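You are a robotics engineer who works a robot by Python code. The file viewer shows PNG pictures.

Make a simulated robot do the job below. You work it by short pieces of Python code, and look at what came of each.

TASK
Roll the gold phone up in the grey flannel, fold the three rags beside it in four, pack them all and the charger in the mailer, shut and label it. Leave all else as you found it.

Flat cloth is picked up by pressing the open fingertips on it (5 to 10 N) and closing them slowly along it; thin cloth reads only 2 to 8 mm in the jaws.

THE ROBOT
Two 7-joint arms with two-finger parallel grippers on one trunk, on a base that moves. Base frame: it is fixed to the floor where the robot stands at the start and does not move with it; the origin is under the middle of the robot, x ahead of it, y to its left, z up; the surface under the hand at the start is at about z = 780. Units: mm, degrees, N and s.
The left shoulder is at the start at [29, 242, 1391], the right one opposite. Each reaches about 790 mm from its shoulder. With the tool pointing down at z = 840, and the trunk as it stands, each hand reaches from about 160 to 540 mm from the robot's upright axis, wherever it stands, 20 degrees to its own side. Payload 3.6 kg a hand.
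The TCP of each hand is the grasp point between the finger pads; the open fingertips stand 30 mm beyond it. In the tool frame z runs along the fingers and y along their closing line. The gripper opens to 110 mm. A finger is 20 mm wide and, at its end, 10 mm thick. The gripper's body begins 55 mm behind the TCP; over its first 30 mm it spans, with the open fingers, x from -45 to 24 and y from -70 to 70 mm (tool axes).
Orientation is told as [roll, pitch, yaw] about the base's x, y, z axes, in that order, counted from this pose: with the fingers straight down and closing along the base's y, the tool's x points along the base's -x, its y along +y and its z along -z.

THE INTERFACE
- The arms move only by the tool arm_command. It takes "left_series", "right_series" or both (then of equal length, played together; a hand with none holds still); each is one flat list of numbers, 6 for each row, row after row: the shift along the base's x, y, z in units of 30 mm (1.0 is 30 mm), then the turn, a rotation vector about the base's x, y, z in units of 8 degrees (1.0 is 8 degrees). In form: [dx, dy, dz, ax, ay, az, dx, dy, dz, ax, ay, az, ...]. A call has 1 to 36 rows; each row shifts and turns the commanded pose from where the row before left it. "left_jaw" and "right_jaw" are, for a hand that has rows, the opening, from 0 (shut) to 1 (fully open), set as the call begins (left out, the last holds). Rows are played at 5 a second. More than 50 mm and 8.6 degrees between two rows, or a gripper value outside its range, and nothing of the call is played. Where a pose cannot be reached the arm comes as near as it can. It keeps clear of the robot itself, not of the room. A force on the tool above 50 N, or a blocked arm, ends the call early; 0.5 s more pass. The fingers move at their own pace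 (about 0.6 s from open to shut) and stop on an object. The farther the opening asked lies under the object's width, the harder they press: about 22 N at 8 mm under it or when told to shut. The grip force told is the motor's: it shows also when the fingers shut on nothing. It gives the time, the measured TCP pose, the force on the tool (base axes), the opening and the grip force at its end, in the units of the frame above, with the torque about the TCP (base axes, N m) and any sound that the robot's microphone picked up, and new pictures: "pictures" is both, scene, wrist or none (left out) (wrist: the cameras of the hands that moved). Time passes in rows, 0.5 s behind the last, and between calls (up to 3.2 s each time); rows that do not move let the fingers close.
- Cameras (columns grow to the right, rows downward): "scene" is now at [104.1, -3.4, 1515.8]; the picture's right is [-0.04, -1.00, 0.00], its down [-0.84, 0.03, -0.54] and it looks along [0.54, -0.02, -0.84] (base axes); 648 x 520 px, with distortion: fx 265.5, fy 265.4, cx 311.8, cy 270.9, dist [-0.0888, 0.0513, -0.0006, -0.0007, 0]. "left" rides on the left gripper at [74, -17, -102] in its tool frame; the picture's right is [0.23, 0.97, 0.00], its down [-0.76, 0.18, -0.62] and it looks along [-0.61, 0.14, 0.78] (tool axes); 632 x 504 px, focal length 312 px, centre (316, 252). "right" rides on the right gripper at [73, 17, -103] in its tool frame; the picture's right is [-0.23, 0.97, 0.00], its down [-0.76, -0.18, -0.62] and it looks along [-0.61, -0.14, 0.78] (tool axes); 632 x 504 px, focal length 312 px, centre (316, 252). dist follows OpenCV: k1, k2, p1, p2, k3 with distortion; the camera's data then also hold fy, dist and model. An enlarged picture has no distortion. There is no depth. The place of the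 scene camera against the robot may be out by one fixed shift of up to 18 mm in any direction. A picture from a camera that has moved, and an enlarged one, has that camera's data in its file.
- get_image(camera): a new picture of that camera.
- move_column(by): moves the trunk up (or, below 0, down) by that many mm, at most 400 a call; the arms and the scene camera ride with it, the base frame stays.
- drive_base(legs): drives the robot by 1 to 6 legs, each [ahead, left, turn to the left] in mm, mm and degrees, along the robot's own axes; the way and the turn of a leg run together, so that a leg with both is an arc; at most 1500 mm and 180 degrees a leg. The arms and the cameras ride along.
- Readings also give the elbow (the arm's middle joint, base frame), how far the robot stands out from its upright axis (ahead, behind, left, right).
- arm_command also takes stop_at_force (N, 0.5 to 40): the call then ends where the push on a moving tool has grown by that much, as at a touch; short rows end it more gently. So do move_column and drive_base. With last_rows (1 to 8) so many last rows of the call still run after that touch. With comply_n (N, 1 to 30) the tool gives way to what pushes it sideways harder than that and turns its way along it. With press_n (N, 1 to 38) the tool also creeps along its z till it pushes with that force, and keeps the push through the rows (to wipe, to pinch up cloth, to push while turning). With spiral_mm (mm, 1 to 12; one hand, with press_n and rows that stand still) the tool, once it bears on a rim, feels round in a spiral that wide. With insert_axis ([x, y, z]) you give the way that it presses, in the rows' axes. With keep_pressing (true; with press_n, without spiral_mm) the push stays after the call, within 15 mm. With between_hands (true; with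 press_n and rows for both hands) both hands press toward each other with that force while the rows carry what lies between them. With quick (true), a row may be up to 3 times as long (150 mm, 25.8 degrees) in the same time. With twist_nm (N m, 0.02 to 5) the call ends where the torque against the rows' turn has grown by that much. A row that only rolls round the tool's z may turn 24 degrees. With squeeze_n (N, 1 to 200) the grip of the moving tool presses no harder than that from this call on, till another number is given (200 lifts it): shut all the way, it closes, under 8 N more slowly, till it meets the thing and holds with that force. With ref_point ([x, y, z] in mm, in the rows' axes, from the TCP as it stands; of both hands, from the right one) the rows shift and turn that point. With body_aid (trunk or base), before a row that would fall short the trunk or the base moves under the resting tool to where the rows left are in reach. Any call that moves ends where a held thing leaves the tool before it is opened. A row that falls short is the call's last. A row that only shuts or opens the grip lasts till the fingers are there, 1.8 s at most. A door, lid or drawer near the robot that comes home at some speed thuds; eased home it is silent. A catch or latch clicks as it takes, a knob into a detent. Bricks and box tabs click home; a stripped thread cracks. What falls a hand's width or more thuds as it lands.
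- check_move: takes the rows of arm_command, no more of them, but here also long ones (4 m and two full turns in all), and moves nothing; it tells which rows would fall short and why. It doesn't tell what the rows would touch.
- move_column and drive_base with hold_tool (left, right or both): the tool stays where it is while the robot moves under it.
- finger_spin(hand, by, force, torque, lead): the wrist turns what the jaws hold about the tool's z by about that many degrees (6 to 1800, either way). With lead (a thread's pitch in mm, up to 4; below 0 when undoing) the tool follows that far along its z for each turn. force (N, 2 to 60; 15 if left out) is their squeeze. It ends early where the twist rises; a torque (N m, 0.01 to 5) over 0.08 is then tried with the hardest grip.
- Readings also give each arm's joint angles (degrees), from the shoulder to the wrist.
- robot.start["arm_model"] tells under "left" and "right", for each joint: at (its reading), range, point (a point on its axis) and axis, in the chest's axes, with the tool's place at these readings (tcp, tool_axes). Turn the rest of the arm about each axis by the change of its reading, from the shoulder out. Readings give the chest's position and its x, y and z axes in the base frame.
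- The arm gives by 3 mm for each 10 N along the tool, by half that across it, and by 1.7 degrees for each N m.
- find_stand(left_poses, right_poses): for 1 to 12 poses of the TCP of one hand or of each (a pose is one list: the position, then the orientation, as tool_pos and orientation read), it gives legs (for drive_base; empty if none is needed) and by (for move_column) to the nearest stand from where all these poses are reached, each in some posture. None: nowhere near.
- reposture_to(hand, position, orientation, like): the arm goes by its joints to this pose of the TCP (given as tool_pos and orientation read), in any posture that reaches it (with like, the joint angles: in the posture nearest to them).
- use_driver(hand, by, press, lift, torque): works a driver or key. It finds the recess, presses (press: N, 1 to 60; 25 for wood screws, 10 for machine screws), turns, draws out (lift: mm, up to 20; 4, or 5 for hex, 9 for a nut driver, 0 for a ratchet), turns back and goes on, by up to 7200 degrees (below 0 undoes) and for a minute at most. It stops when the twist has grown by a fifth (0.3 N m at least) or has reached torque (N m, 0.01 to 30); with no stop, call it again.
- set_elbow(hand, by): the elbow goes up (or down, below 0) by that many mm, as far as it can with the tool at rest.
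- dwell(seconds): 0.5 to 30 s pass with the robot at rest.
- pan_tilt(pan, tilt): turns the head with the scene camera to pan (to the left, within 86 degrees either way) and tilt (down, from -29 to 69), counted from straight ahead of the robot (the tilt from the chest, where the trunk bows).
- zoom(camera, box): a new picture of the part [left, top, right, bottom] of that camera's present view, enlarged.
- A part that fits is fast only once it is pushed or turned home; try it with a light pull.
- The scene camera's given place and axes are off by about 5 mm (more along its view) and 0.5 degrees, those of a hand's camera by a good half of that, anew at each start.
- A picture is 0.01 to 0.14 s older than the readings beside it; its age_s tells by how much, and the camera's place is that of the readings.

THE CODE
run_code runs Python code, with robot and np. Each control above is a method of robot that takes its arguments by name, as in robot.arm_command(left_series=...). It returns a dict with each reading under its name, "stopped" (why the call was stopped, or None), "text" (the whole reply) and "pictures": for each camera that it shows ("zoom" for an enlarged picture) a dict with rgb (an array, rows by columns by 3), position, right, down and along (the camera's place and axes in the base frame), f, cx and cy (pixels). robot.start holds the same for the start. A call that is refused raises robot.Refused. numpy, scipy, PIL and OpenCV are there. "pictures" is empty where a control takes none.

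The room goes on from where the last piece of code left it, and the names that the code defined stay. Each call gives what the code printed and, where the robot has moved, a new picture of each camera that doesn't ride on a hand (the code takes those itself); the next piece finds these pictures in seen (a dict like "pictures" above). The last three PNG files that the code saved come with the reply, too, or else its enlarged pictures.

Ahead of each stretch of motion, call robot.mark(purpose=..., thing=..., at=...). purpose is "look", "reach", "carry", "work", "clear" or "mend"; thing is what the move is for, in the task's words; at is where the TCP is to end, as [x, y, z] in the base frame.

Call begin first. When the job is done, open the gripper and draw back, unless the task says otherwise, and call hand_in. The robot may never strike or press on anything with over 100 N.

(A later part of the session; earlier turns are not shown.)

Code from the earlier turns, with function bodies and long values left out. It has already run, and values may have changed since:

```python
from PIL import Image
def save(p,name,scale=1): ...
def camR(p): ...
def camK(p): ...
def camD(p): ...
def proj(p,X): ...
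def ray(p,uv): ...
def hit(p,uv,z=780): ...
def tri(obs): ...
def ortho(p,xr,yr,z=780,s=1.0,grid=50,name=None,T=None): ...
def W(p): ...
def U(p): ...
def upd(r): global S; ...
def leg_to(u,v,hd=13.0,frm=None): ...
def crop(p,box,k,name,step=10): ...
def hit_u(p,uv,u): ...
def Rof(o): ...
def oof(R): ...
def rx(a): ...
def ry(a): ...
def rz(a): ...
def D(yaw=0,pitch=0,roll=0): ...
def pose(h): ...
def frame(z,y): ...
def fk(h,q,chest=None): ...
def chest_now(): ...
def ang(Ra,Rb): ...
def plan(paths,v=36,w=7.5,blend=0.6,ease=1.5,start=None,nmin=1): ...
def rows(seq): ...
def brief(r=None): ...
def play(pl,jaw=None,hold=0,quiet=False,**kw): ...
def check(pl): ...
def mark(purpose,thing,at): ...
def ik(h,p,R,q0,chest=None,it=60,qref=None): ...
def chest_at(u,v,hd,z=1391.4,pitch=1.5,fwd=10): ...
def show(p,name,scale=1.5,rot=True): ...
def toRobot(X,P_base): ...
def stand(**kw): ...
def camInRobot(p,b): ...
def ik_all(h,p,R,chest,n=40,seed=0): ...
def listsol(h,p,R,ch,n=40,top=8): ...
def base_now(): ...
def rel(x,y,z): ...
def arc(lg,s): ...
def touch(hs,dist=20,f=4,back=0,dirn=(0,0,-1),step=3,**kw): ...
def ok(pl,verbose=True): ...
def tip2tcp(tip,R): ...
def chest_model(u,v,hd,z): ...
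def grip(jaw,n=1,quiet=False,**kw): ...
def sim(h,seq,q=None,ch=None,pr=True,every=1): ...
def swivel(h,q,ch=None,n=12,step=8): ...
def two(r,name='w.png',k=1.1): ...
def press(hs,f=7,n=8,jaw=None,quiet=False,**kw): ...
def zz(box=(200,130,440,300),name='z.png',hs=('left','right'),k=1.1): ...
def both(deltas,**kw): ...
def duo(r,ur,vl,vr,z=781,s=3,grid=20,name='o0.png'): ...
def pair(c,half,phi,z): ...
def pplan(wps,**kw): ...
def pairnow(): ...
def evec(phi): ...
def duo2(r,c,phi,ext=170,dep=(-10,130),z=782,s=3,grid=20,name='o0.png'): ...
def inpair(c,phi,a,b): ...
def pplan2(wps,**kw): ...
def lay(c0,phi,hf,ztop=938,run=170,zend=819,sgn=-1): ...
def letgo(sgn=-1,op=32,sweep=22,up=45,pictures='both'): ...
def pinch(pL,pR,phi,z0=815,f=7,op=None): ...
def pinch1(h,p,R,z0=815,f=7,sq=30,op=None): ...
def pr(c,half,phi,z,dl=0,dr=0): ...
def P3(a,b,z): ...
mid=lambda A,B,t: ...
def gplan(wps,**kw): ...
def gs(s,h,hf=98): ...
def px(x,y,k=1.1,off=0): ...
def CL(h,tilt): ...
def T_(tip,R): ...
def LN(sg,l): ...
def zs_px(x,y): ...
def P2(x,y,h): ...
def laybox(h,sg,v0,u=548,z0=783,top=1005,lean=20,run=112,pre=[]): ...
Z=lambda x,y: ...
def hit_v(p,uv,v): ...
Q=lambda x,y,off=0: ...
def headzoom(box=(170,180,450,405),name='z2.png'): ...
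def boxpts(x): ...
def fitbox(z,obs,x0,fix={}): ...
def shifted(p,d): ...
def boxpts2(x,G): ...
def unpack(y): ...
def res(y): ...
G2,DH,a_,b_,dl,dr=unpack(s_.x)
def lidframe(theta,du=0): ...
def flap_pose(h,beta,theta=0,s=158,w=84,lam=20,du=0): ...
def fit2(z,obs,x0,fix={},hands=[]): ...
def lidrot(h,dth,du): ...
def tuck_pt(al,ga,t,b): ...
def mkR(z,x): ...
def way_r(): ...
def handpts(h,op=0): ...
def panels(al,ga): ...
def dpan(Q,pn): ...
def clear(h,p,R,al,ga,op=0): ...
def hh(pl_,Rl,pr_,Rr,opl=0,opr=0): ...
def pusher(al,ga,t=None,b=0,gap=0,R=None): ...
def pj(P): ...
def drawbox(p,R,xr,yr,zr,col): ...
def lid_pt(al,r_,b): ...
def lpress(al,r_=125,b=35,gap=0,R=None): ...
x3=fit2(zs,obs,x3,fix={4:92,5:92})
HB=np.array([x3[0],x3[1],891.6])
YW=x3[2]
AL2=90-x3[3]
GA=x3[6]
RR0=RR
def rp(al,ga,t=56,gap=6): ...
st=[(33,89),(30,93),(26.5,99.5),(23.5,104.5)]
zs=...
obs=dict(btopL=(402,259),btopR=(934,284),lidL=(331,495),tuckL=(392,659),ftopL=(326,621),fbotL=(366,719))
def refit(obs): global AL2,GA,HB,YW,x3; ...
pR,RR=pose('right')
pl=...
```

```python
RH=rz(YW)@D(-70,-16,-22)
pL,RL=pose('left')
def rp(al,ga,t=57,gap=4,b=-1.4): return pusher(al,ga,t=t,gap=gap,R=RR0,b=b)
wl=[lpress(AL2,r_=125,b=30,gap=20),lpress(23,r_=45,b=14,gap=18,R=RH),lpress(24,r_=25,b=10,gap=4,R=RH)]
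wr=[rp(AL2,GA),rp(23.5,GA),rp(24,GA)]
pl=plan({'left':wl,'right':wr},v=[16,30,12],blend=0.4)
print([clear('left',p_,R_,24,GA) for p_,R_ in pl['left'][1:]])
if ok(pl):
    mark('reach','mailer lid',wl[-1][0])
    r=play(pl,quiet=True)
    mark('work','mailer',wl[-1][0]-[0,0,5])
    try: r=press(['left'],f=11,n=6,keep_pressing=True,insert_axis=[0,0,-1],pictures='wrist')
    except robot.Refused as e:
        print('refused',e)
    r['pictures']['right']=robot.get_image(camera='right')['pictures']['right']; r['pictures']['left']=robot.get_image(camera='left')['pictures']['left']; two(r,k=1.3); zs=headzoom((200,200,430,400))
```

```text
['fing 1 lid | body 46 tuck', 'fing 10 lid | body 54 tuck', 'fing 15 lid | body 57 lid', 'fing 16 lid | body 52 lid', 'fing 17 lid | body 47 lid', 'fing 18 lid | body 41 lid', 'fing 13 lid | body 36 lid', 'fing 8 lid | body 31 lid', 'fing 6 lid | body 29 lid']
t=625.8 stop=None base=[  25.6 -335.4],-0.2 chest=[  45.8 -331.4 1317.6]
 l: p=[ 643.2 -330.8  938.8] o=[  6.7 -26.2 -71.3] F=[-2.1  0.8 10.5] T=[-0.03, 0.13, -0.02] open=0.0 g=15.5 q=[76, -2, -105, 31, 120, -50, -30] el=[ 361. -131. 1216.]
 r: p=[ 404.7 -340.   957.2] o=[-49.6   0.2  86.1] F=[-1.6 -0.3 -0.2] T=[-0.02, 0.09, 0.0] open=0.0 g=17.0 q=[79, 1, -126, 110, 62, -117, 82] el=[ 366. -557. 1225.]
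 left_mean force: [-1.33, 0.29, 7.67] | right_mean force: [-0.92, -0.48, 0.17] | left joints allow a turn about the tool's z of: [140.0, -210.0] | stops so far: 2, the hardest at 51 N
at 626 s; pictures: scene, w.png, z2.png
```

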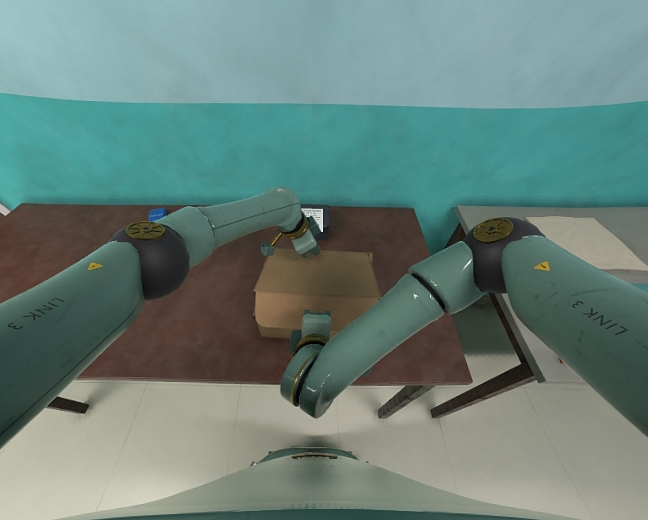

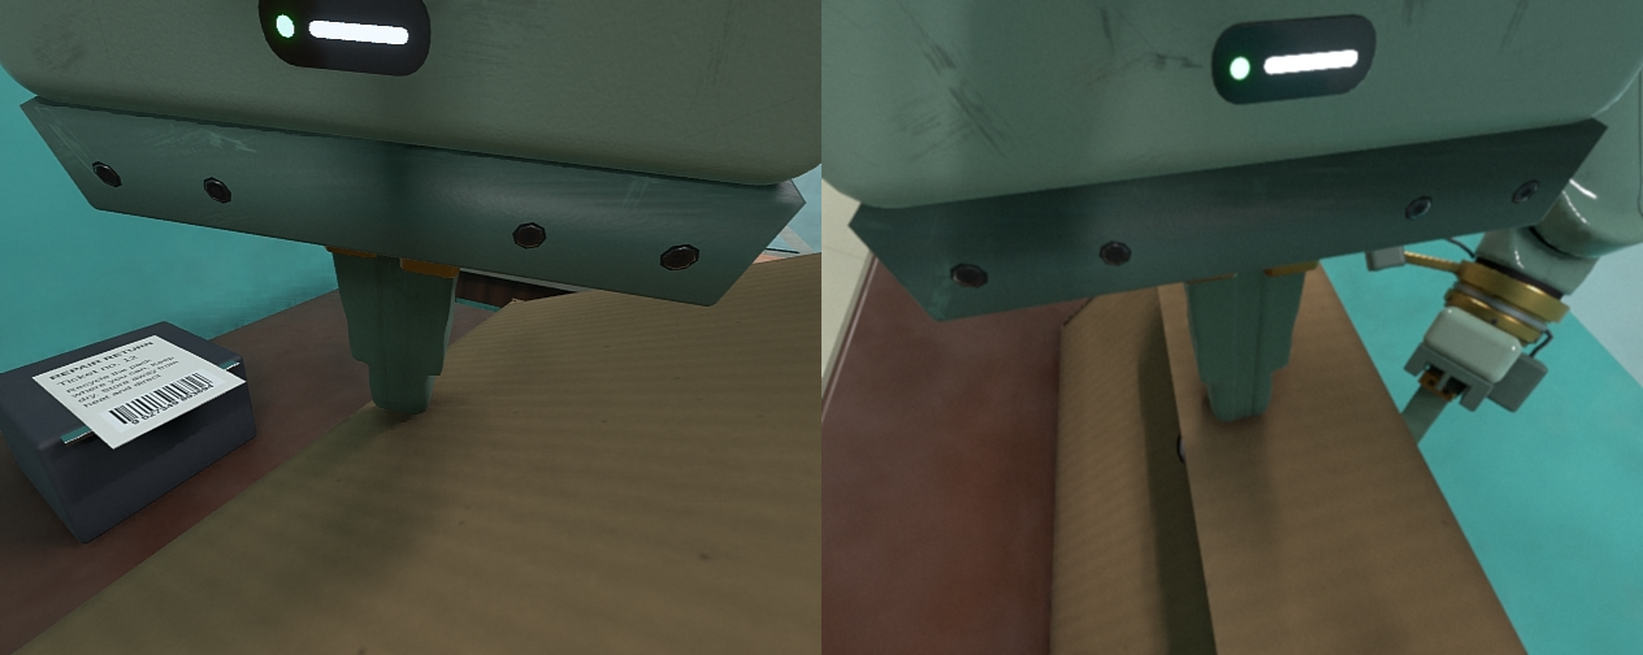

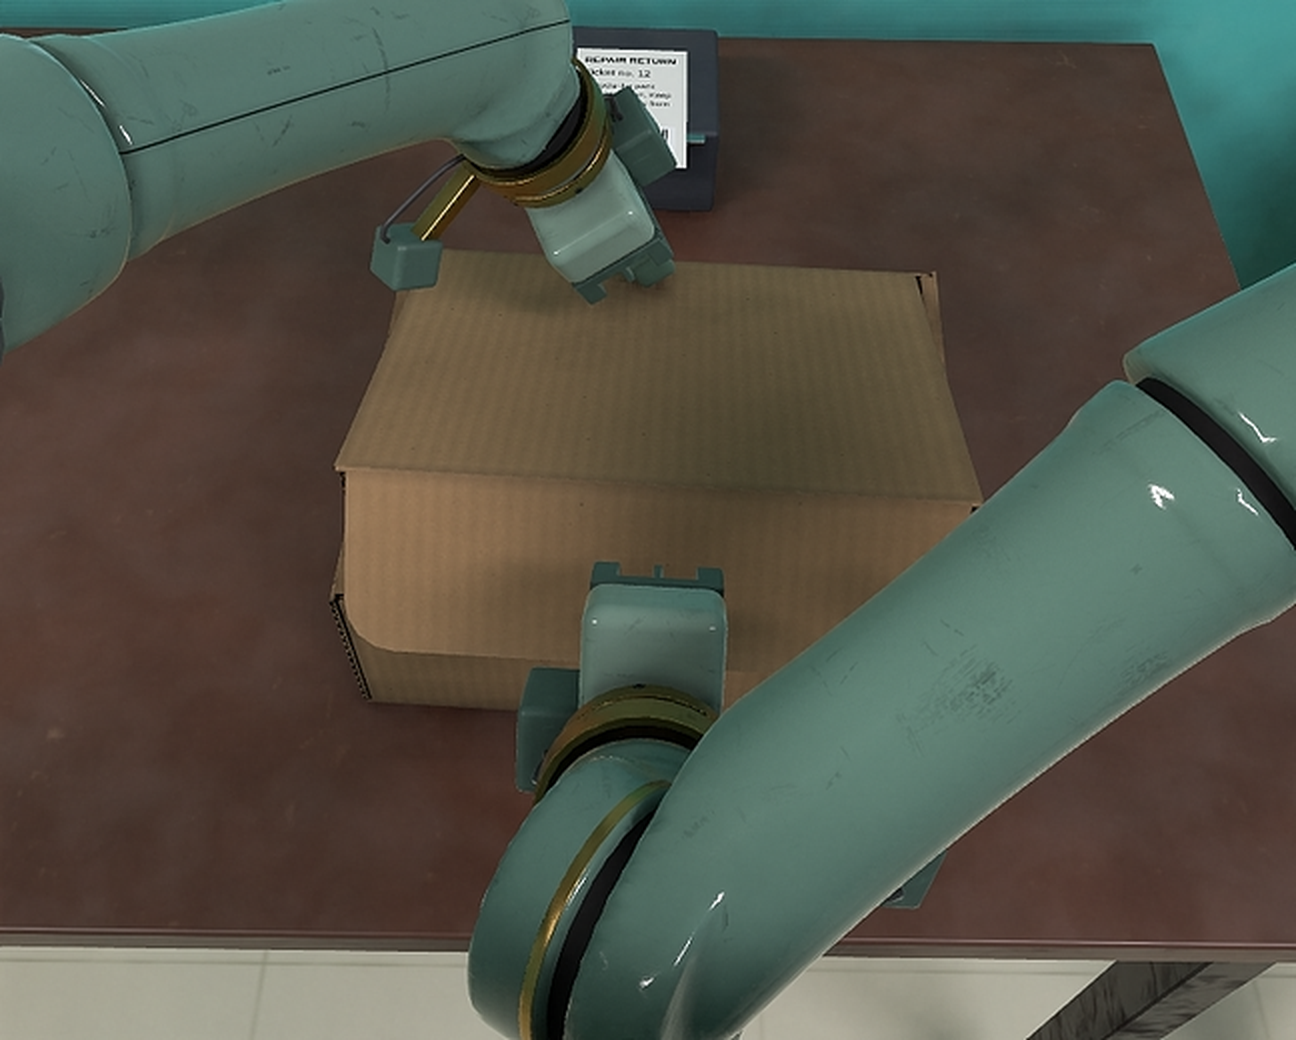

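```python
refit(dict(btopR=(936,272),lidL=(335,467),lidR=(981,505),tuckL=(391,650),ftopL=(330,601),fbotL=(369,701)))
```

```text
u,v,yaw,theta,bL,bR,gamma [ 674.8 -355.5   -3.5   68.    92.    92.    71.5] rms px 2.3
{'btopR': [-1.0, 2.0], 'lidL': [-1.0, 4.0], 'lidR': [2.0, -1.0], 'tuckL': [-4.0, -2.0], 'ftopL': [4.0, -0.0], 'fbotL': [1.0, -1.0]}
R t 55.7 n 9.0 model n 1.8 b -1.2
L r 30.8 n 9.7 model n 11.4 b 11.9
alpha 22.0 tip dist 256.7 z above wall 21.8
at 626 s; pictures: none, as the robot has not moved
```

```python
def rp(al,ga,t=56,gap=5,b=-1.2): return pusher(al,ga,t=t,gap=gap,R=RR0,b=b)
pl=plan({'right':[rp(23,80),rp(24,90),rp(24.3,98),rp(24.3,105)]},v=7,blend=0.4)
print([p_.round(1).tolist() for p_,R_ in pl['right']])
if ok(pl):
    mark('work','mailer tuck flap',pl['right'][-1][0])
    r=play(pl,stop_at_force=12,pictures='wrist'); r['pictures']['left']=robot.get_image(camera='left')['pictures']['left']; two(r,k=1.3); zs=headzoom((200,200,430,400))
```

```text
[[404.7, -340.0, 957.2], [406.5, -340.1, 956.6], [411.7, -340.4, 955.1], [417.9, -340.8, 953.8], [423.8, -341.1, 951.8], [428.7, -341.4, 949.5], [430.4, -341.5, 948.7]]
t=627.5 stop=None base=[  25.7 -335.4],-0.2 chest=[  45.8 -331.3 1317.6]
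 l: p=[ 644.3 -330.8  938.8] o=[  7.  -26.4 -71.3] F=[ 1.9 -0.4 11.3] T=[-0.06, -0.01, 0.02] open=0.0 g=15.2 q=[76, -2, -105, 31, 120, -50, -30] el=[ 361. -130. 1215.]
 r: p=[ 428.8 -341.6  949.1] o=[-48.9   0.1  86.2] F=[-4.9  1.3  0.3] T=[0.0, 0.09, 0.03] open=0.0 g=17.8 q=[80, 2, -126, 106, 58, -109, 76] el=[ 368. -563. 1229.]
 right joints allow a turn about the tool's z of: [180.0, -260.0] | stops so far: 2, the hardest at 51 N
at 627 s; pictures: scene, w.png, z2.png
```

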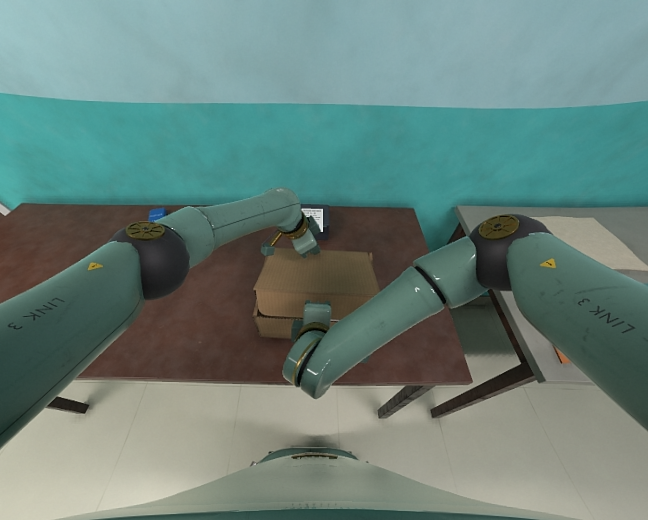

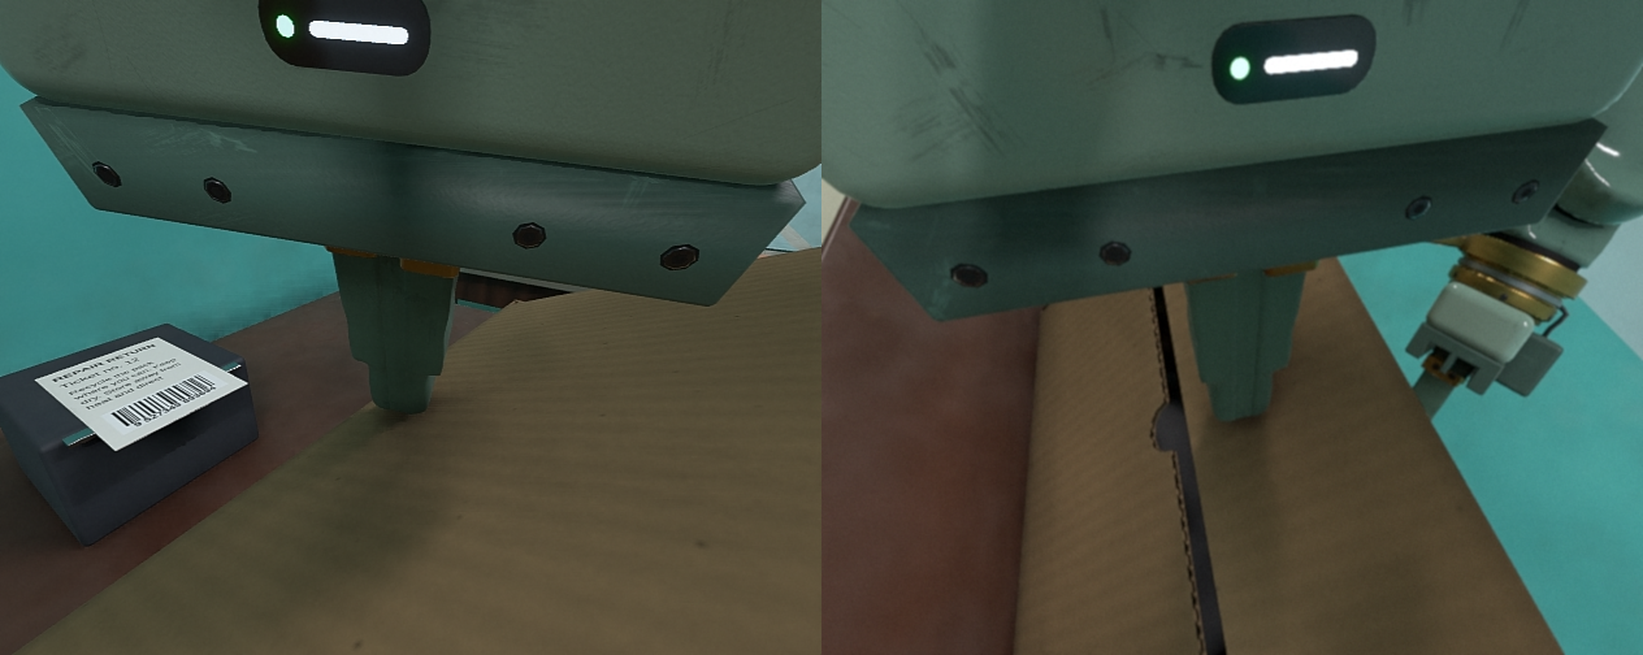

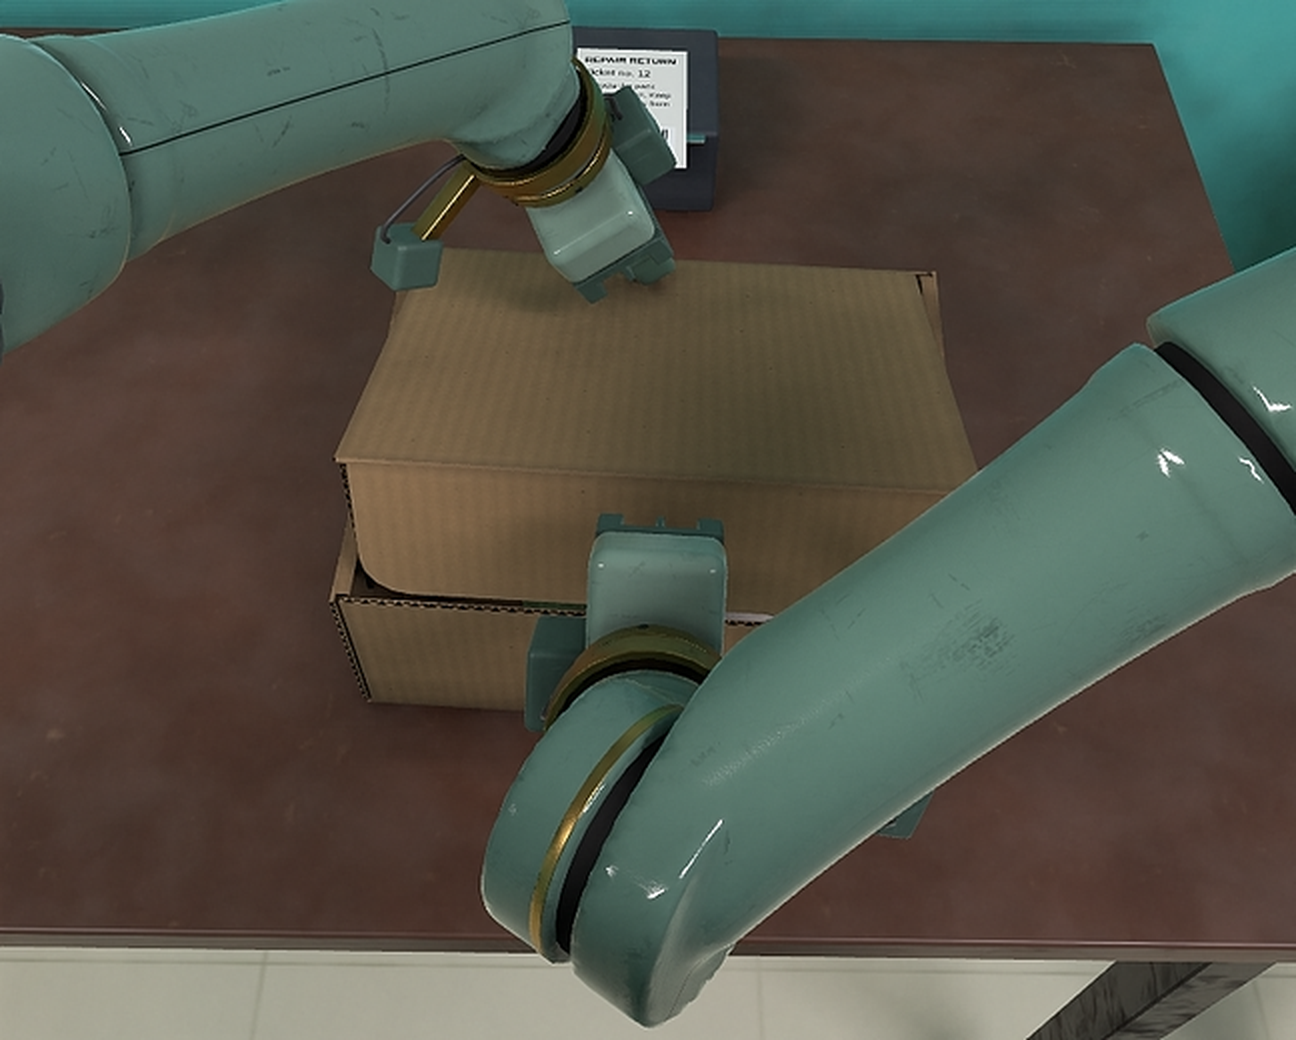

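```python
refit(dict(btopR=(936,272),lidL=(335,459),tuckL=(402,593),ftopL=(330,600),fbotL=(369,701)))
zh=headzoom((245,305,300,345),name='z2.png')
pr_=robot.get_image(camera='right')['pictures']['right']
zr=robot.zoom(camera='right',box=[280,40,440,240])['pictures']['zoom']; Image.fromarray(zr['rgb'].astype(np.uint8)).resize((zr['rgb'].shape[1]*2,zr['rgb'].shape[0]*2),Image.LANCZOS).save('z3.png'); print(zr['rgb'].shape)
```

```text
u,v,yaw,theta,bL,bR,gamma [ 675.  -355.3   -3.5   66.5   92.    92.    98.1] rms px 1.6
{'btopR': [-2.0, 2.0], 'lidL': [-2.0, 0.0], 'tuckL': [-0.0, -0.0], 'ftopL': [3.0, 1.0], 'fbotL': [0.0, -2.0]}
R t 54.2 n 7.3 model n 6.1 b -1.6
L r 30.0 n 9.3 model n 11.7 b 11.7
alpha 23.5 tip dist 223.7 z above wall 11.0
(504, 632, 3)
at 627 s; pictures: z2.png, z3.png
```

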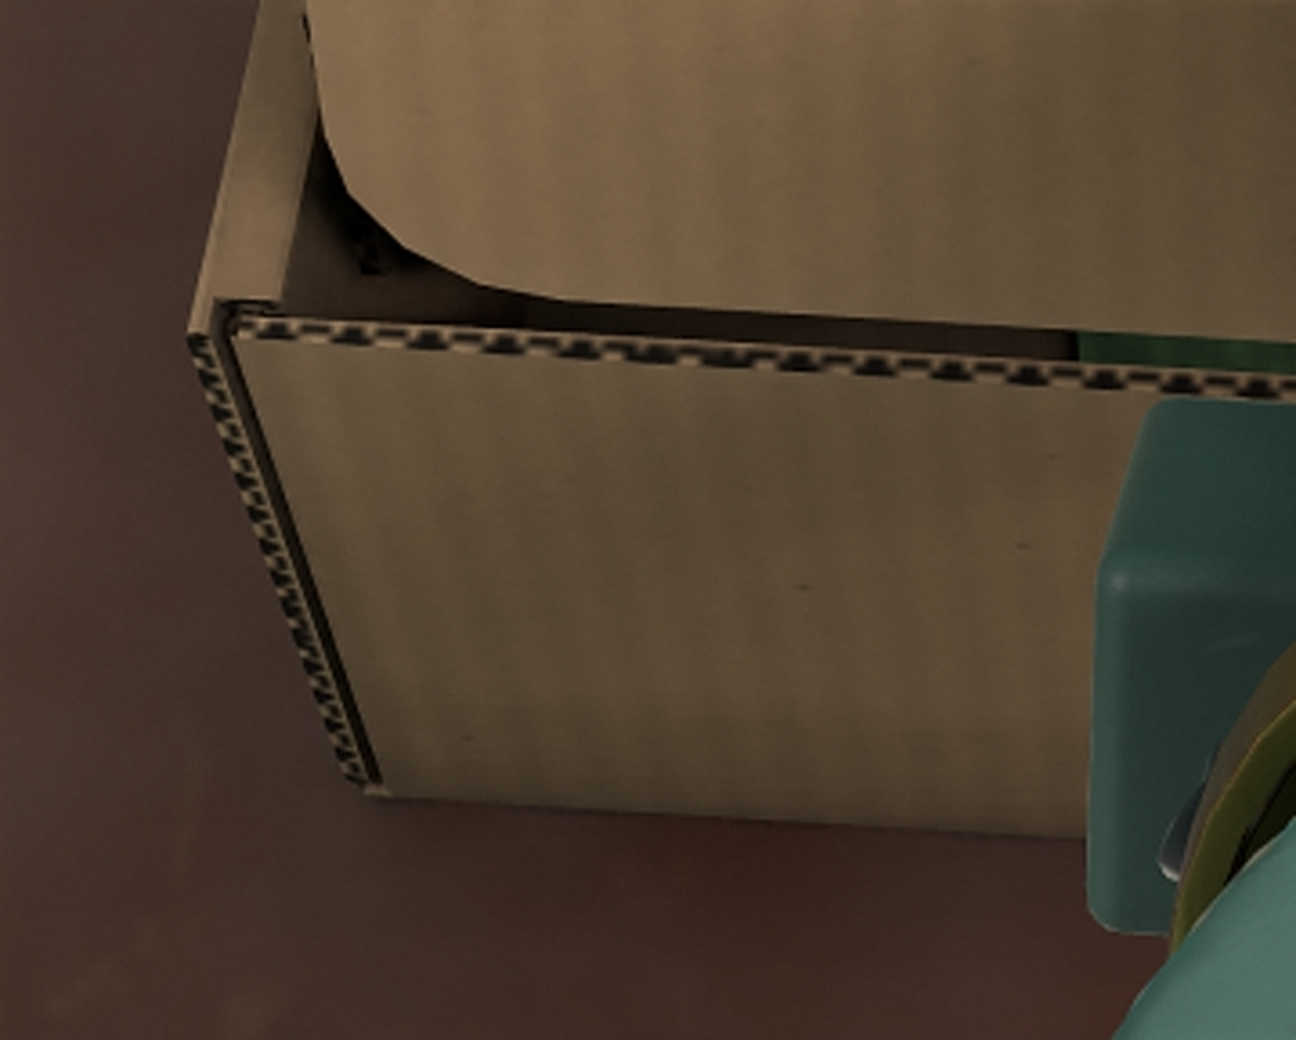

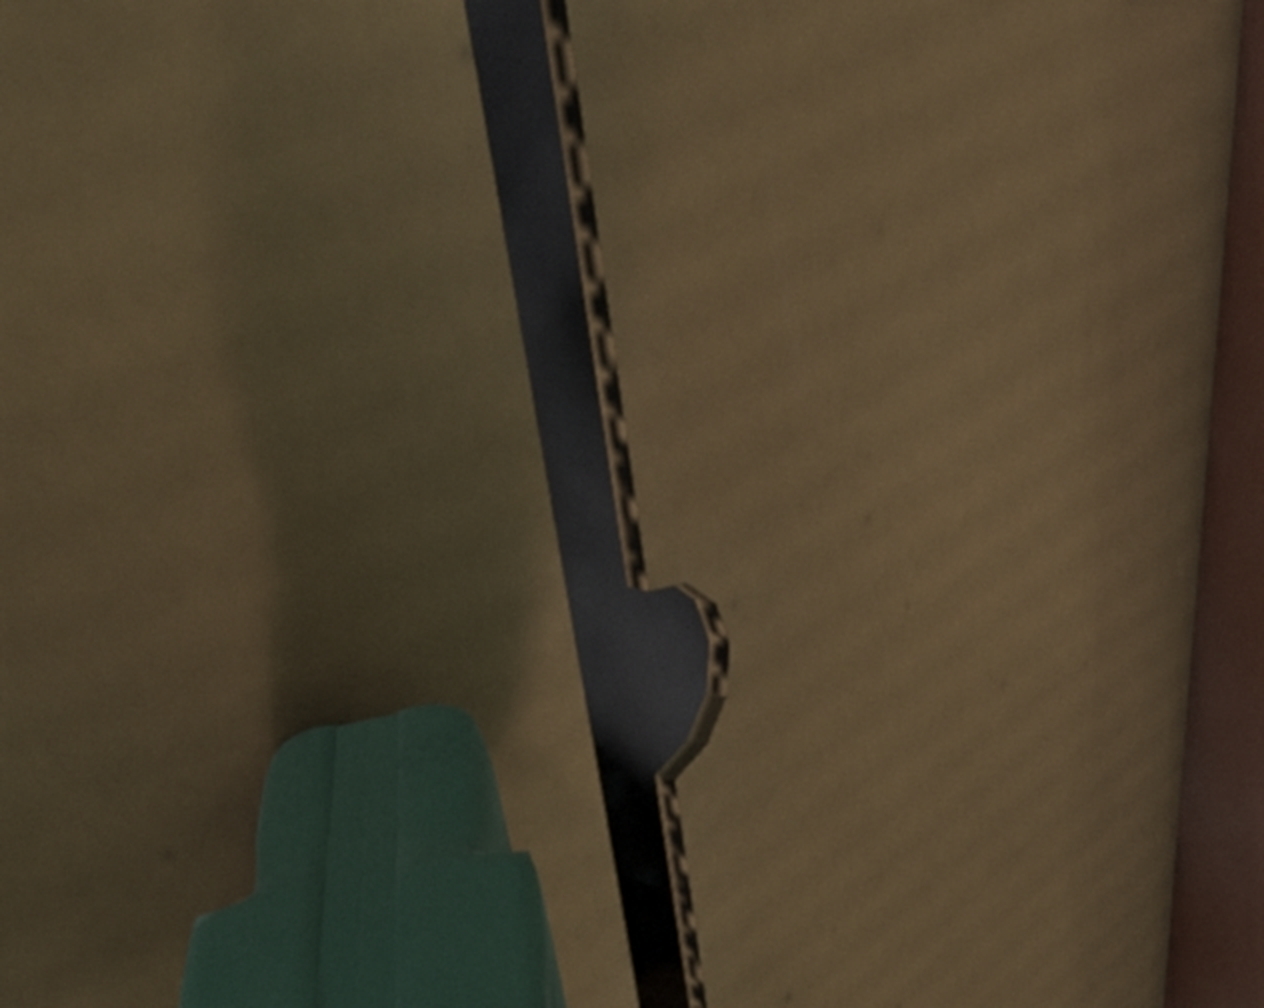

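```python
def rp(al,ga,t=54.2,gap=0,b=-1.6): return pusher(al,ga,t=t,gap=gap,R=RR0,b=b)
pl=plan({'right':[rp(23.3,104.5),rp(21,105),rp(19,104),rp(17.3,102.5)]},v=5,blend=0.3)
print([p_.round(1).tolist() for p_,R_ in pl['right']]); print(clear('right',*pl['right'][-1],17.3,102.5))
if ok(pl):
    r=play(pl,stop_at_force=8,pictures='wrist'); r['pictures']['left']=robot.get_image(camera='left')['pictures']['left']; two(r,k=1.3); zs=headzoom((200,200,430,400))
```

```text
[[428.8, -341.6, 949.1], [430.1, -341.7, 948.4], [433.5, -341.9, 946.4], [434.1, -341.9, 942.4], [433.5, -341.8, 937.8], [432.4, -341.8, 933.2], [431.3, -341.7, 928.8], [430.1, -341.6, 924.8], [429.7, -341.6, 923.5]]
fing 2 tuck | body 59 tuck
t=629.5 stop=None base=[  25.7 -335.4],-0.2 chest=[  45.6 -331.4 1317.8]
 l: p=[ 643.7 -330.9  935.7] o=[  7.  -26.2 -71.5] F=[ 1.2  0.4 10.4] T=[-0.07, 0.01, -0.01] open=0.0 g=14.8 q=[75, -3, -104, 30, 120, -50, -31] el=[ 359. -133. 1213.]
 r: p=[ 430.5 -341.5  923.6] o=[-49.4   0.2  85.8] F=[-3.4  0.1  0.1] T=[-0.04, 0.06, 0.0] open=0.0 g=17.2 q=[75, 3, -126, 102, 53, -108, 74] el=[ 358. -565. 1202.]
 right joints allow a turn about the tool's z of: [180.0, -260.0] | stops so far: 2, the hardest at 51 N
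at 629 s; pictures: scene, w.png, z2.png
```

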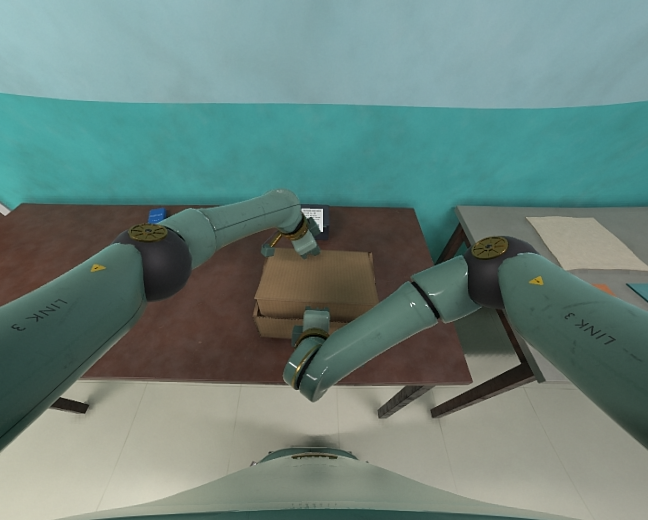

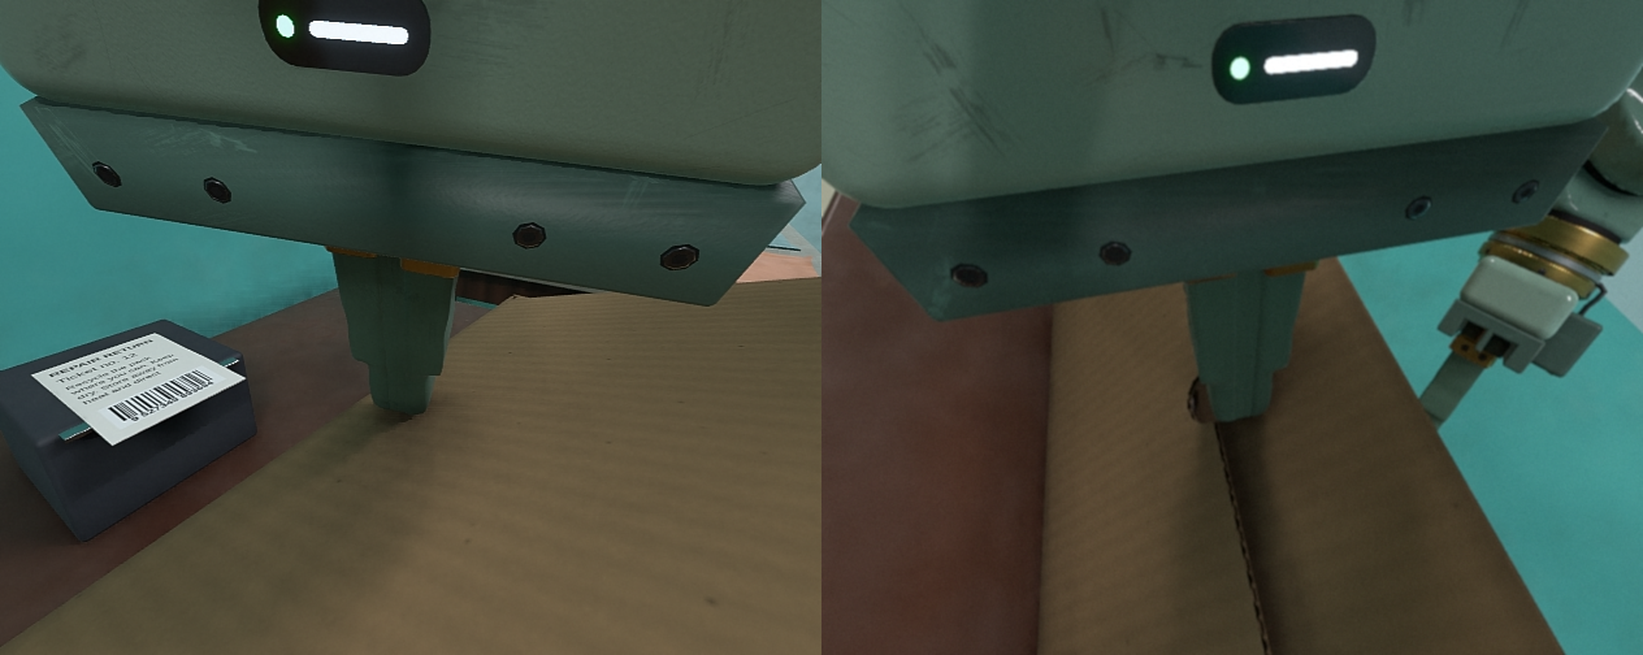

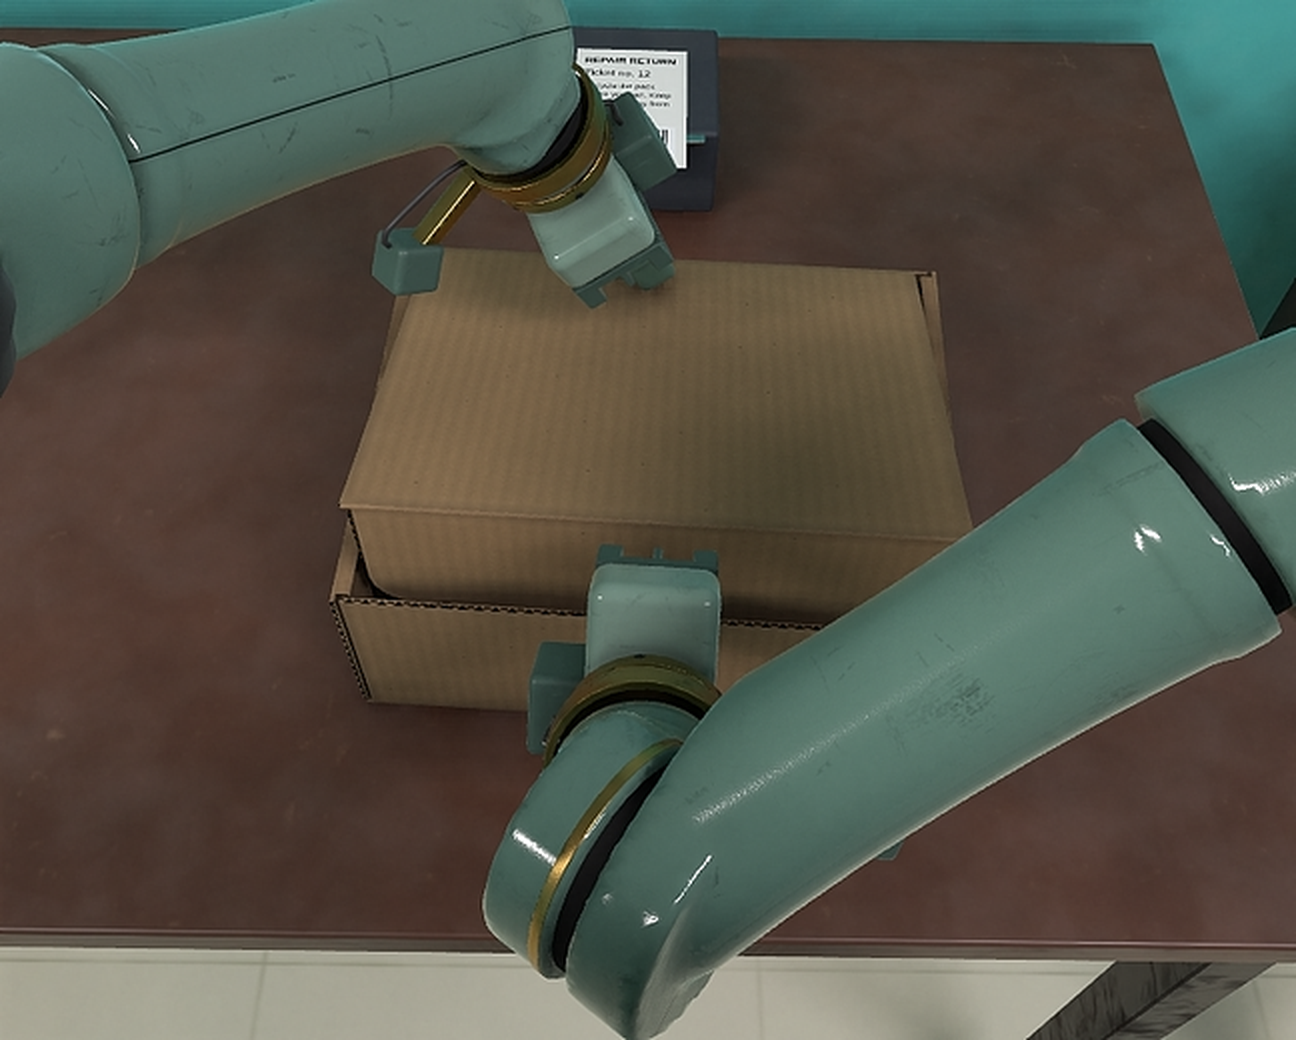

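```python
pR,RR=pose('right'); tip=pR+30*RR[:,2]
R2=rz(YW)@D(90,-30)
wp=[T_(tip+[-14,0,8],RR),T_([440,-343,962],mid(RR,R2,.5)),T_([466,-343,982],mid(RR,R2,.85)),lpress(17.3,r_=196,b=0,gap=8,R=R2)]
pl=plan({'right':wp},v=[12,24,20,14],blend=0.4)
print([clear('right',p_,R_,17.3,101) for p_,R_ in pl['right'][1:]])
if ok(pl):
    mark('reach','mailer lid',wp[-1][0])
    r=play(pl,quiet=True)
    pl=plan({'right':[lpress(a,r_=196,b=0,gap=0,R=R2) for a in (15,10,5,0,-2.5)]},v=6)
    mark('work','mailer lid',pl['right'][-1][0])
    r=play(pl,stop_at_force=12,pictures='wrist'); r['pictures']['left']=robot.get_image(camera='left')['pictures']['left']; two(r,k=1.3); zs=headzoom((200,200,430,400))
```

```text
['fing 3 tuck | body 62 tuck', 'fing 11 tuck | body 72 tuck', 'fing 15 tuck | body 82 tuck', 'fing 17 tuck | body 94 lid', 'fing 18 tuck | body 103 tuck', 'fing 19 tuck | body 104 tuck', 'fing 17 tuck | body 101 tuck', 'fing 13 lid | body 91 tuck', 'fing 11 lid | body 82 tuck', 'fing 10 lid | body 78 tuck']
t=635.6 stop=None base=[  25.6 -335.4],-0.2 chest=[  45.4 -331.3 1318.4]
 l: p=[ 642.5 -331.5  926.5] o=[  6.9 -26.1 -71.5] F=[-2.8  1.3 10.2] T=[-0.01, 0.12, -0.05] open=0.0 g=15.9 q=[73, -5, -103, 25, 120, -51, -34] el=[ 354. -146. 1206.]
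 r: p=[ 464.  -341.7  919.1] o=[-30.1   0.   86.5] F=[-0.5 -0.2  6.9] T=[-0.0, 0.04, -0.01] open=0.0 g=17.3 q=[76, 9, -115, 94, 63, -86, 44] el=[ 361. -595. 1214.]
 right joints allow a turn about the tool's z of: [180.0, -230.0] | stops so far: 2, the hardest at 51 N
at 636 s; pictures: scene, w.png, z2.png
```

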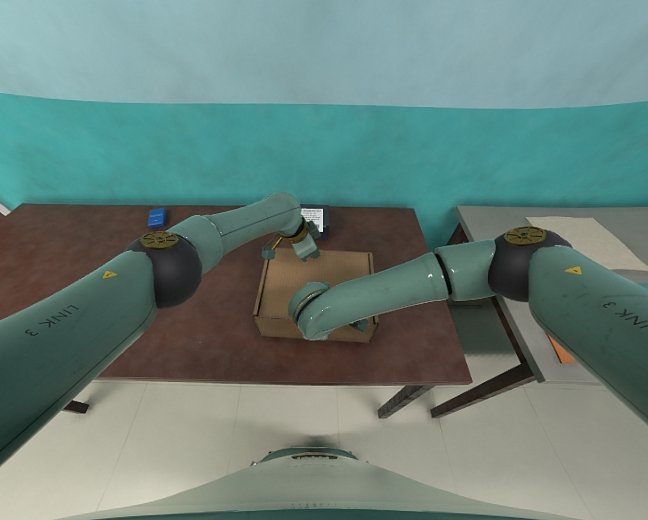

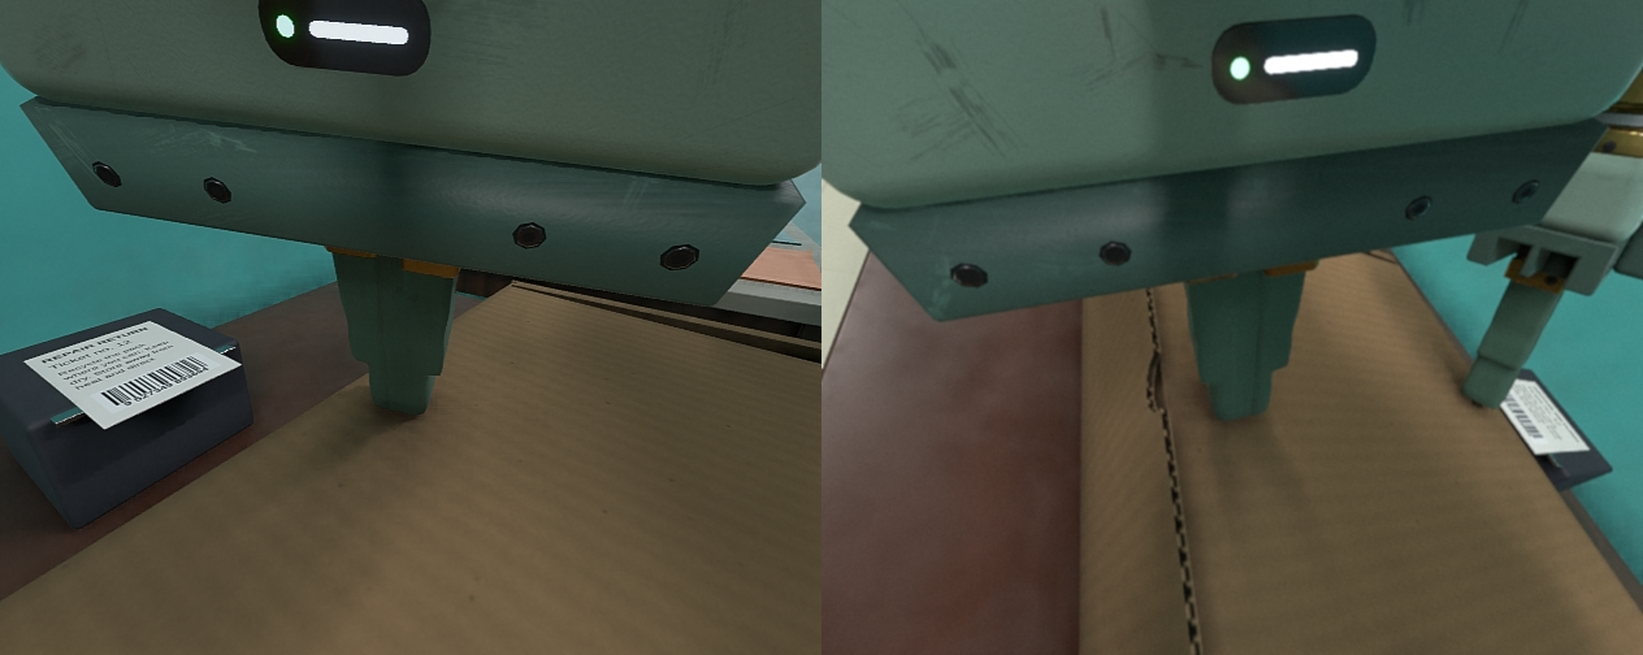

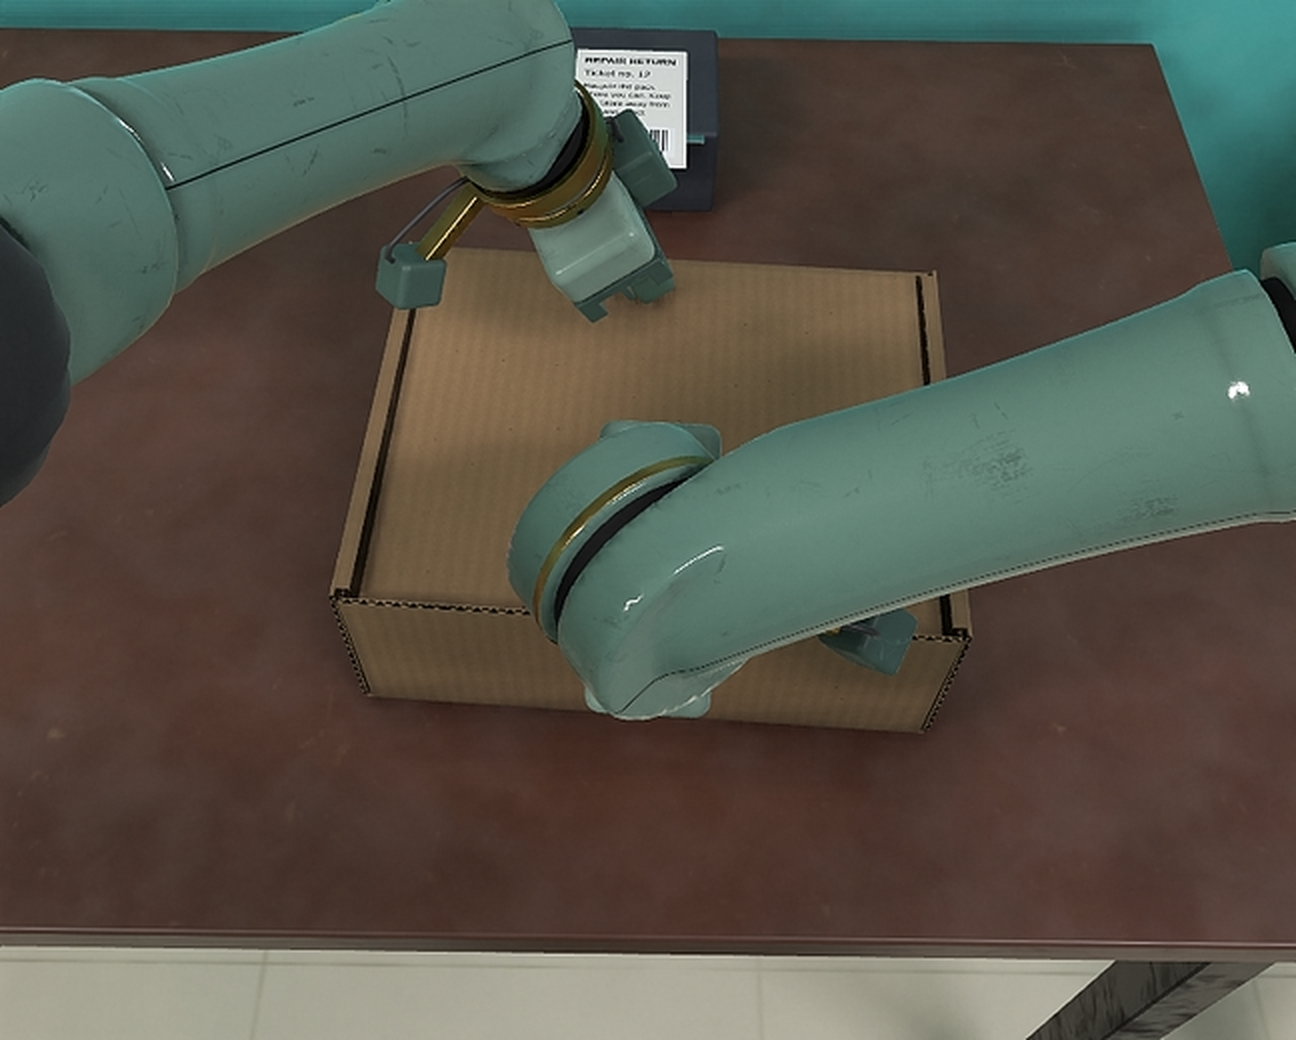

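```python
def zoomsave(cam,box,name,flip=False):
    z=robot.zoom(camera=cam,box=list(box))['pictures']['zoom']; a=z['rgb'].astype(np.uint8)
    if flip: a=a[::-1,::-1]
    Image.fromarray(a).resize((a.shape[1]*2,a.shape[0]*2),Image.LANCZOS).save(name); return z
zl=zoomsave('left',(422,88,632,278),'z3.png',True)
zr=zoomsave('right',(10,110,150,230),'z4.png',True)
zh=zoomsave('scene',(280,195,344,246),'z2.png')
```

```text
at 636 s; pictures: z3.png, z4.png, z2.png
```

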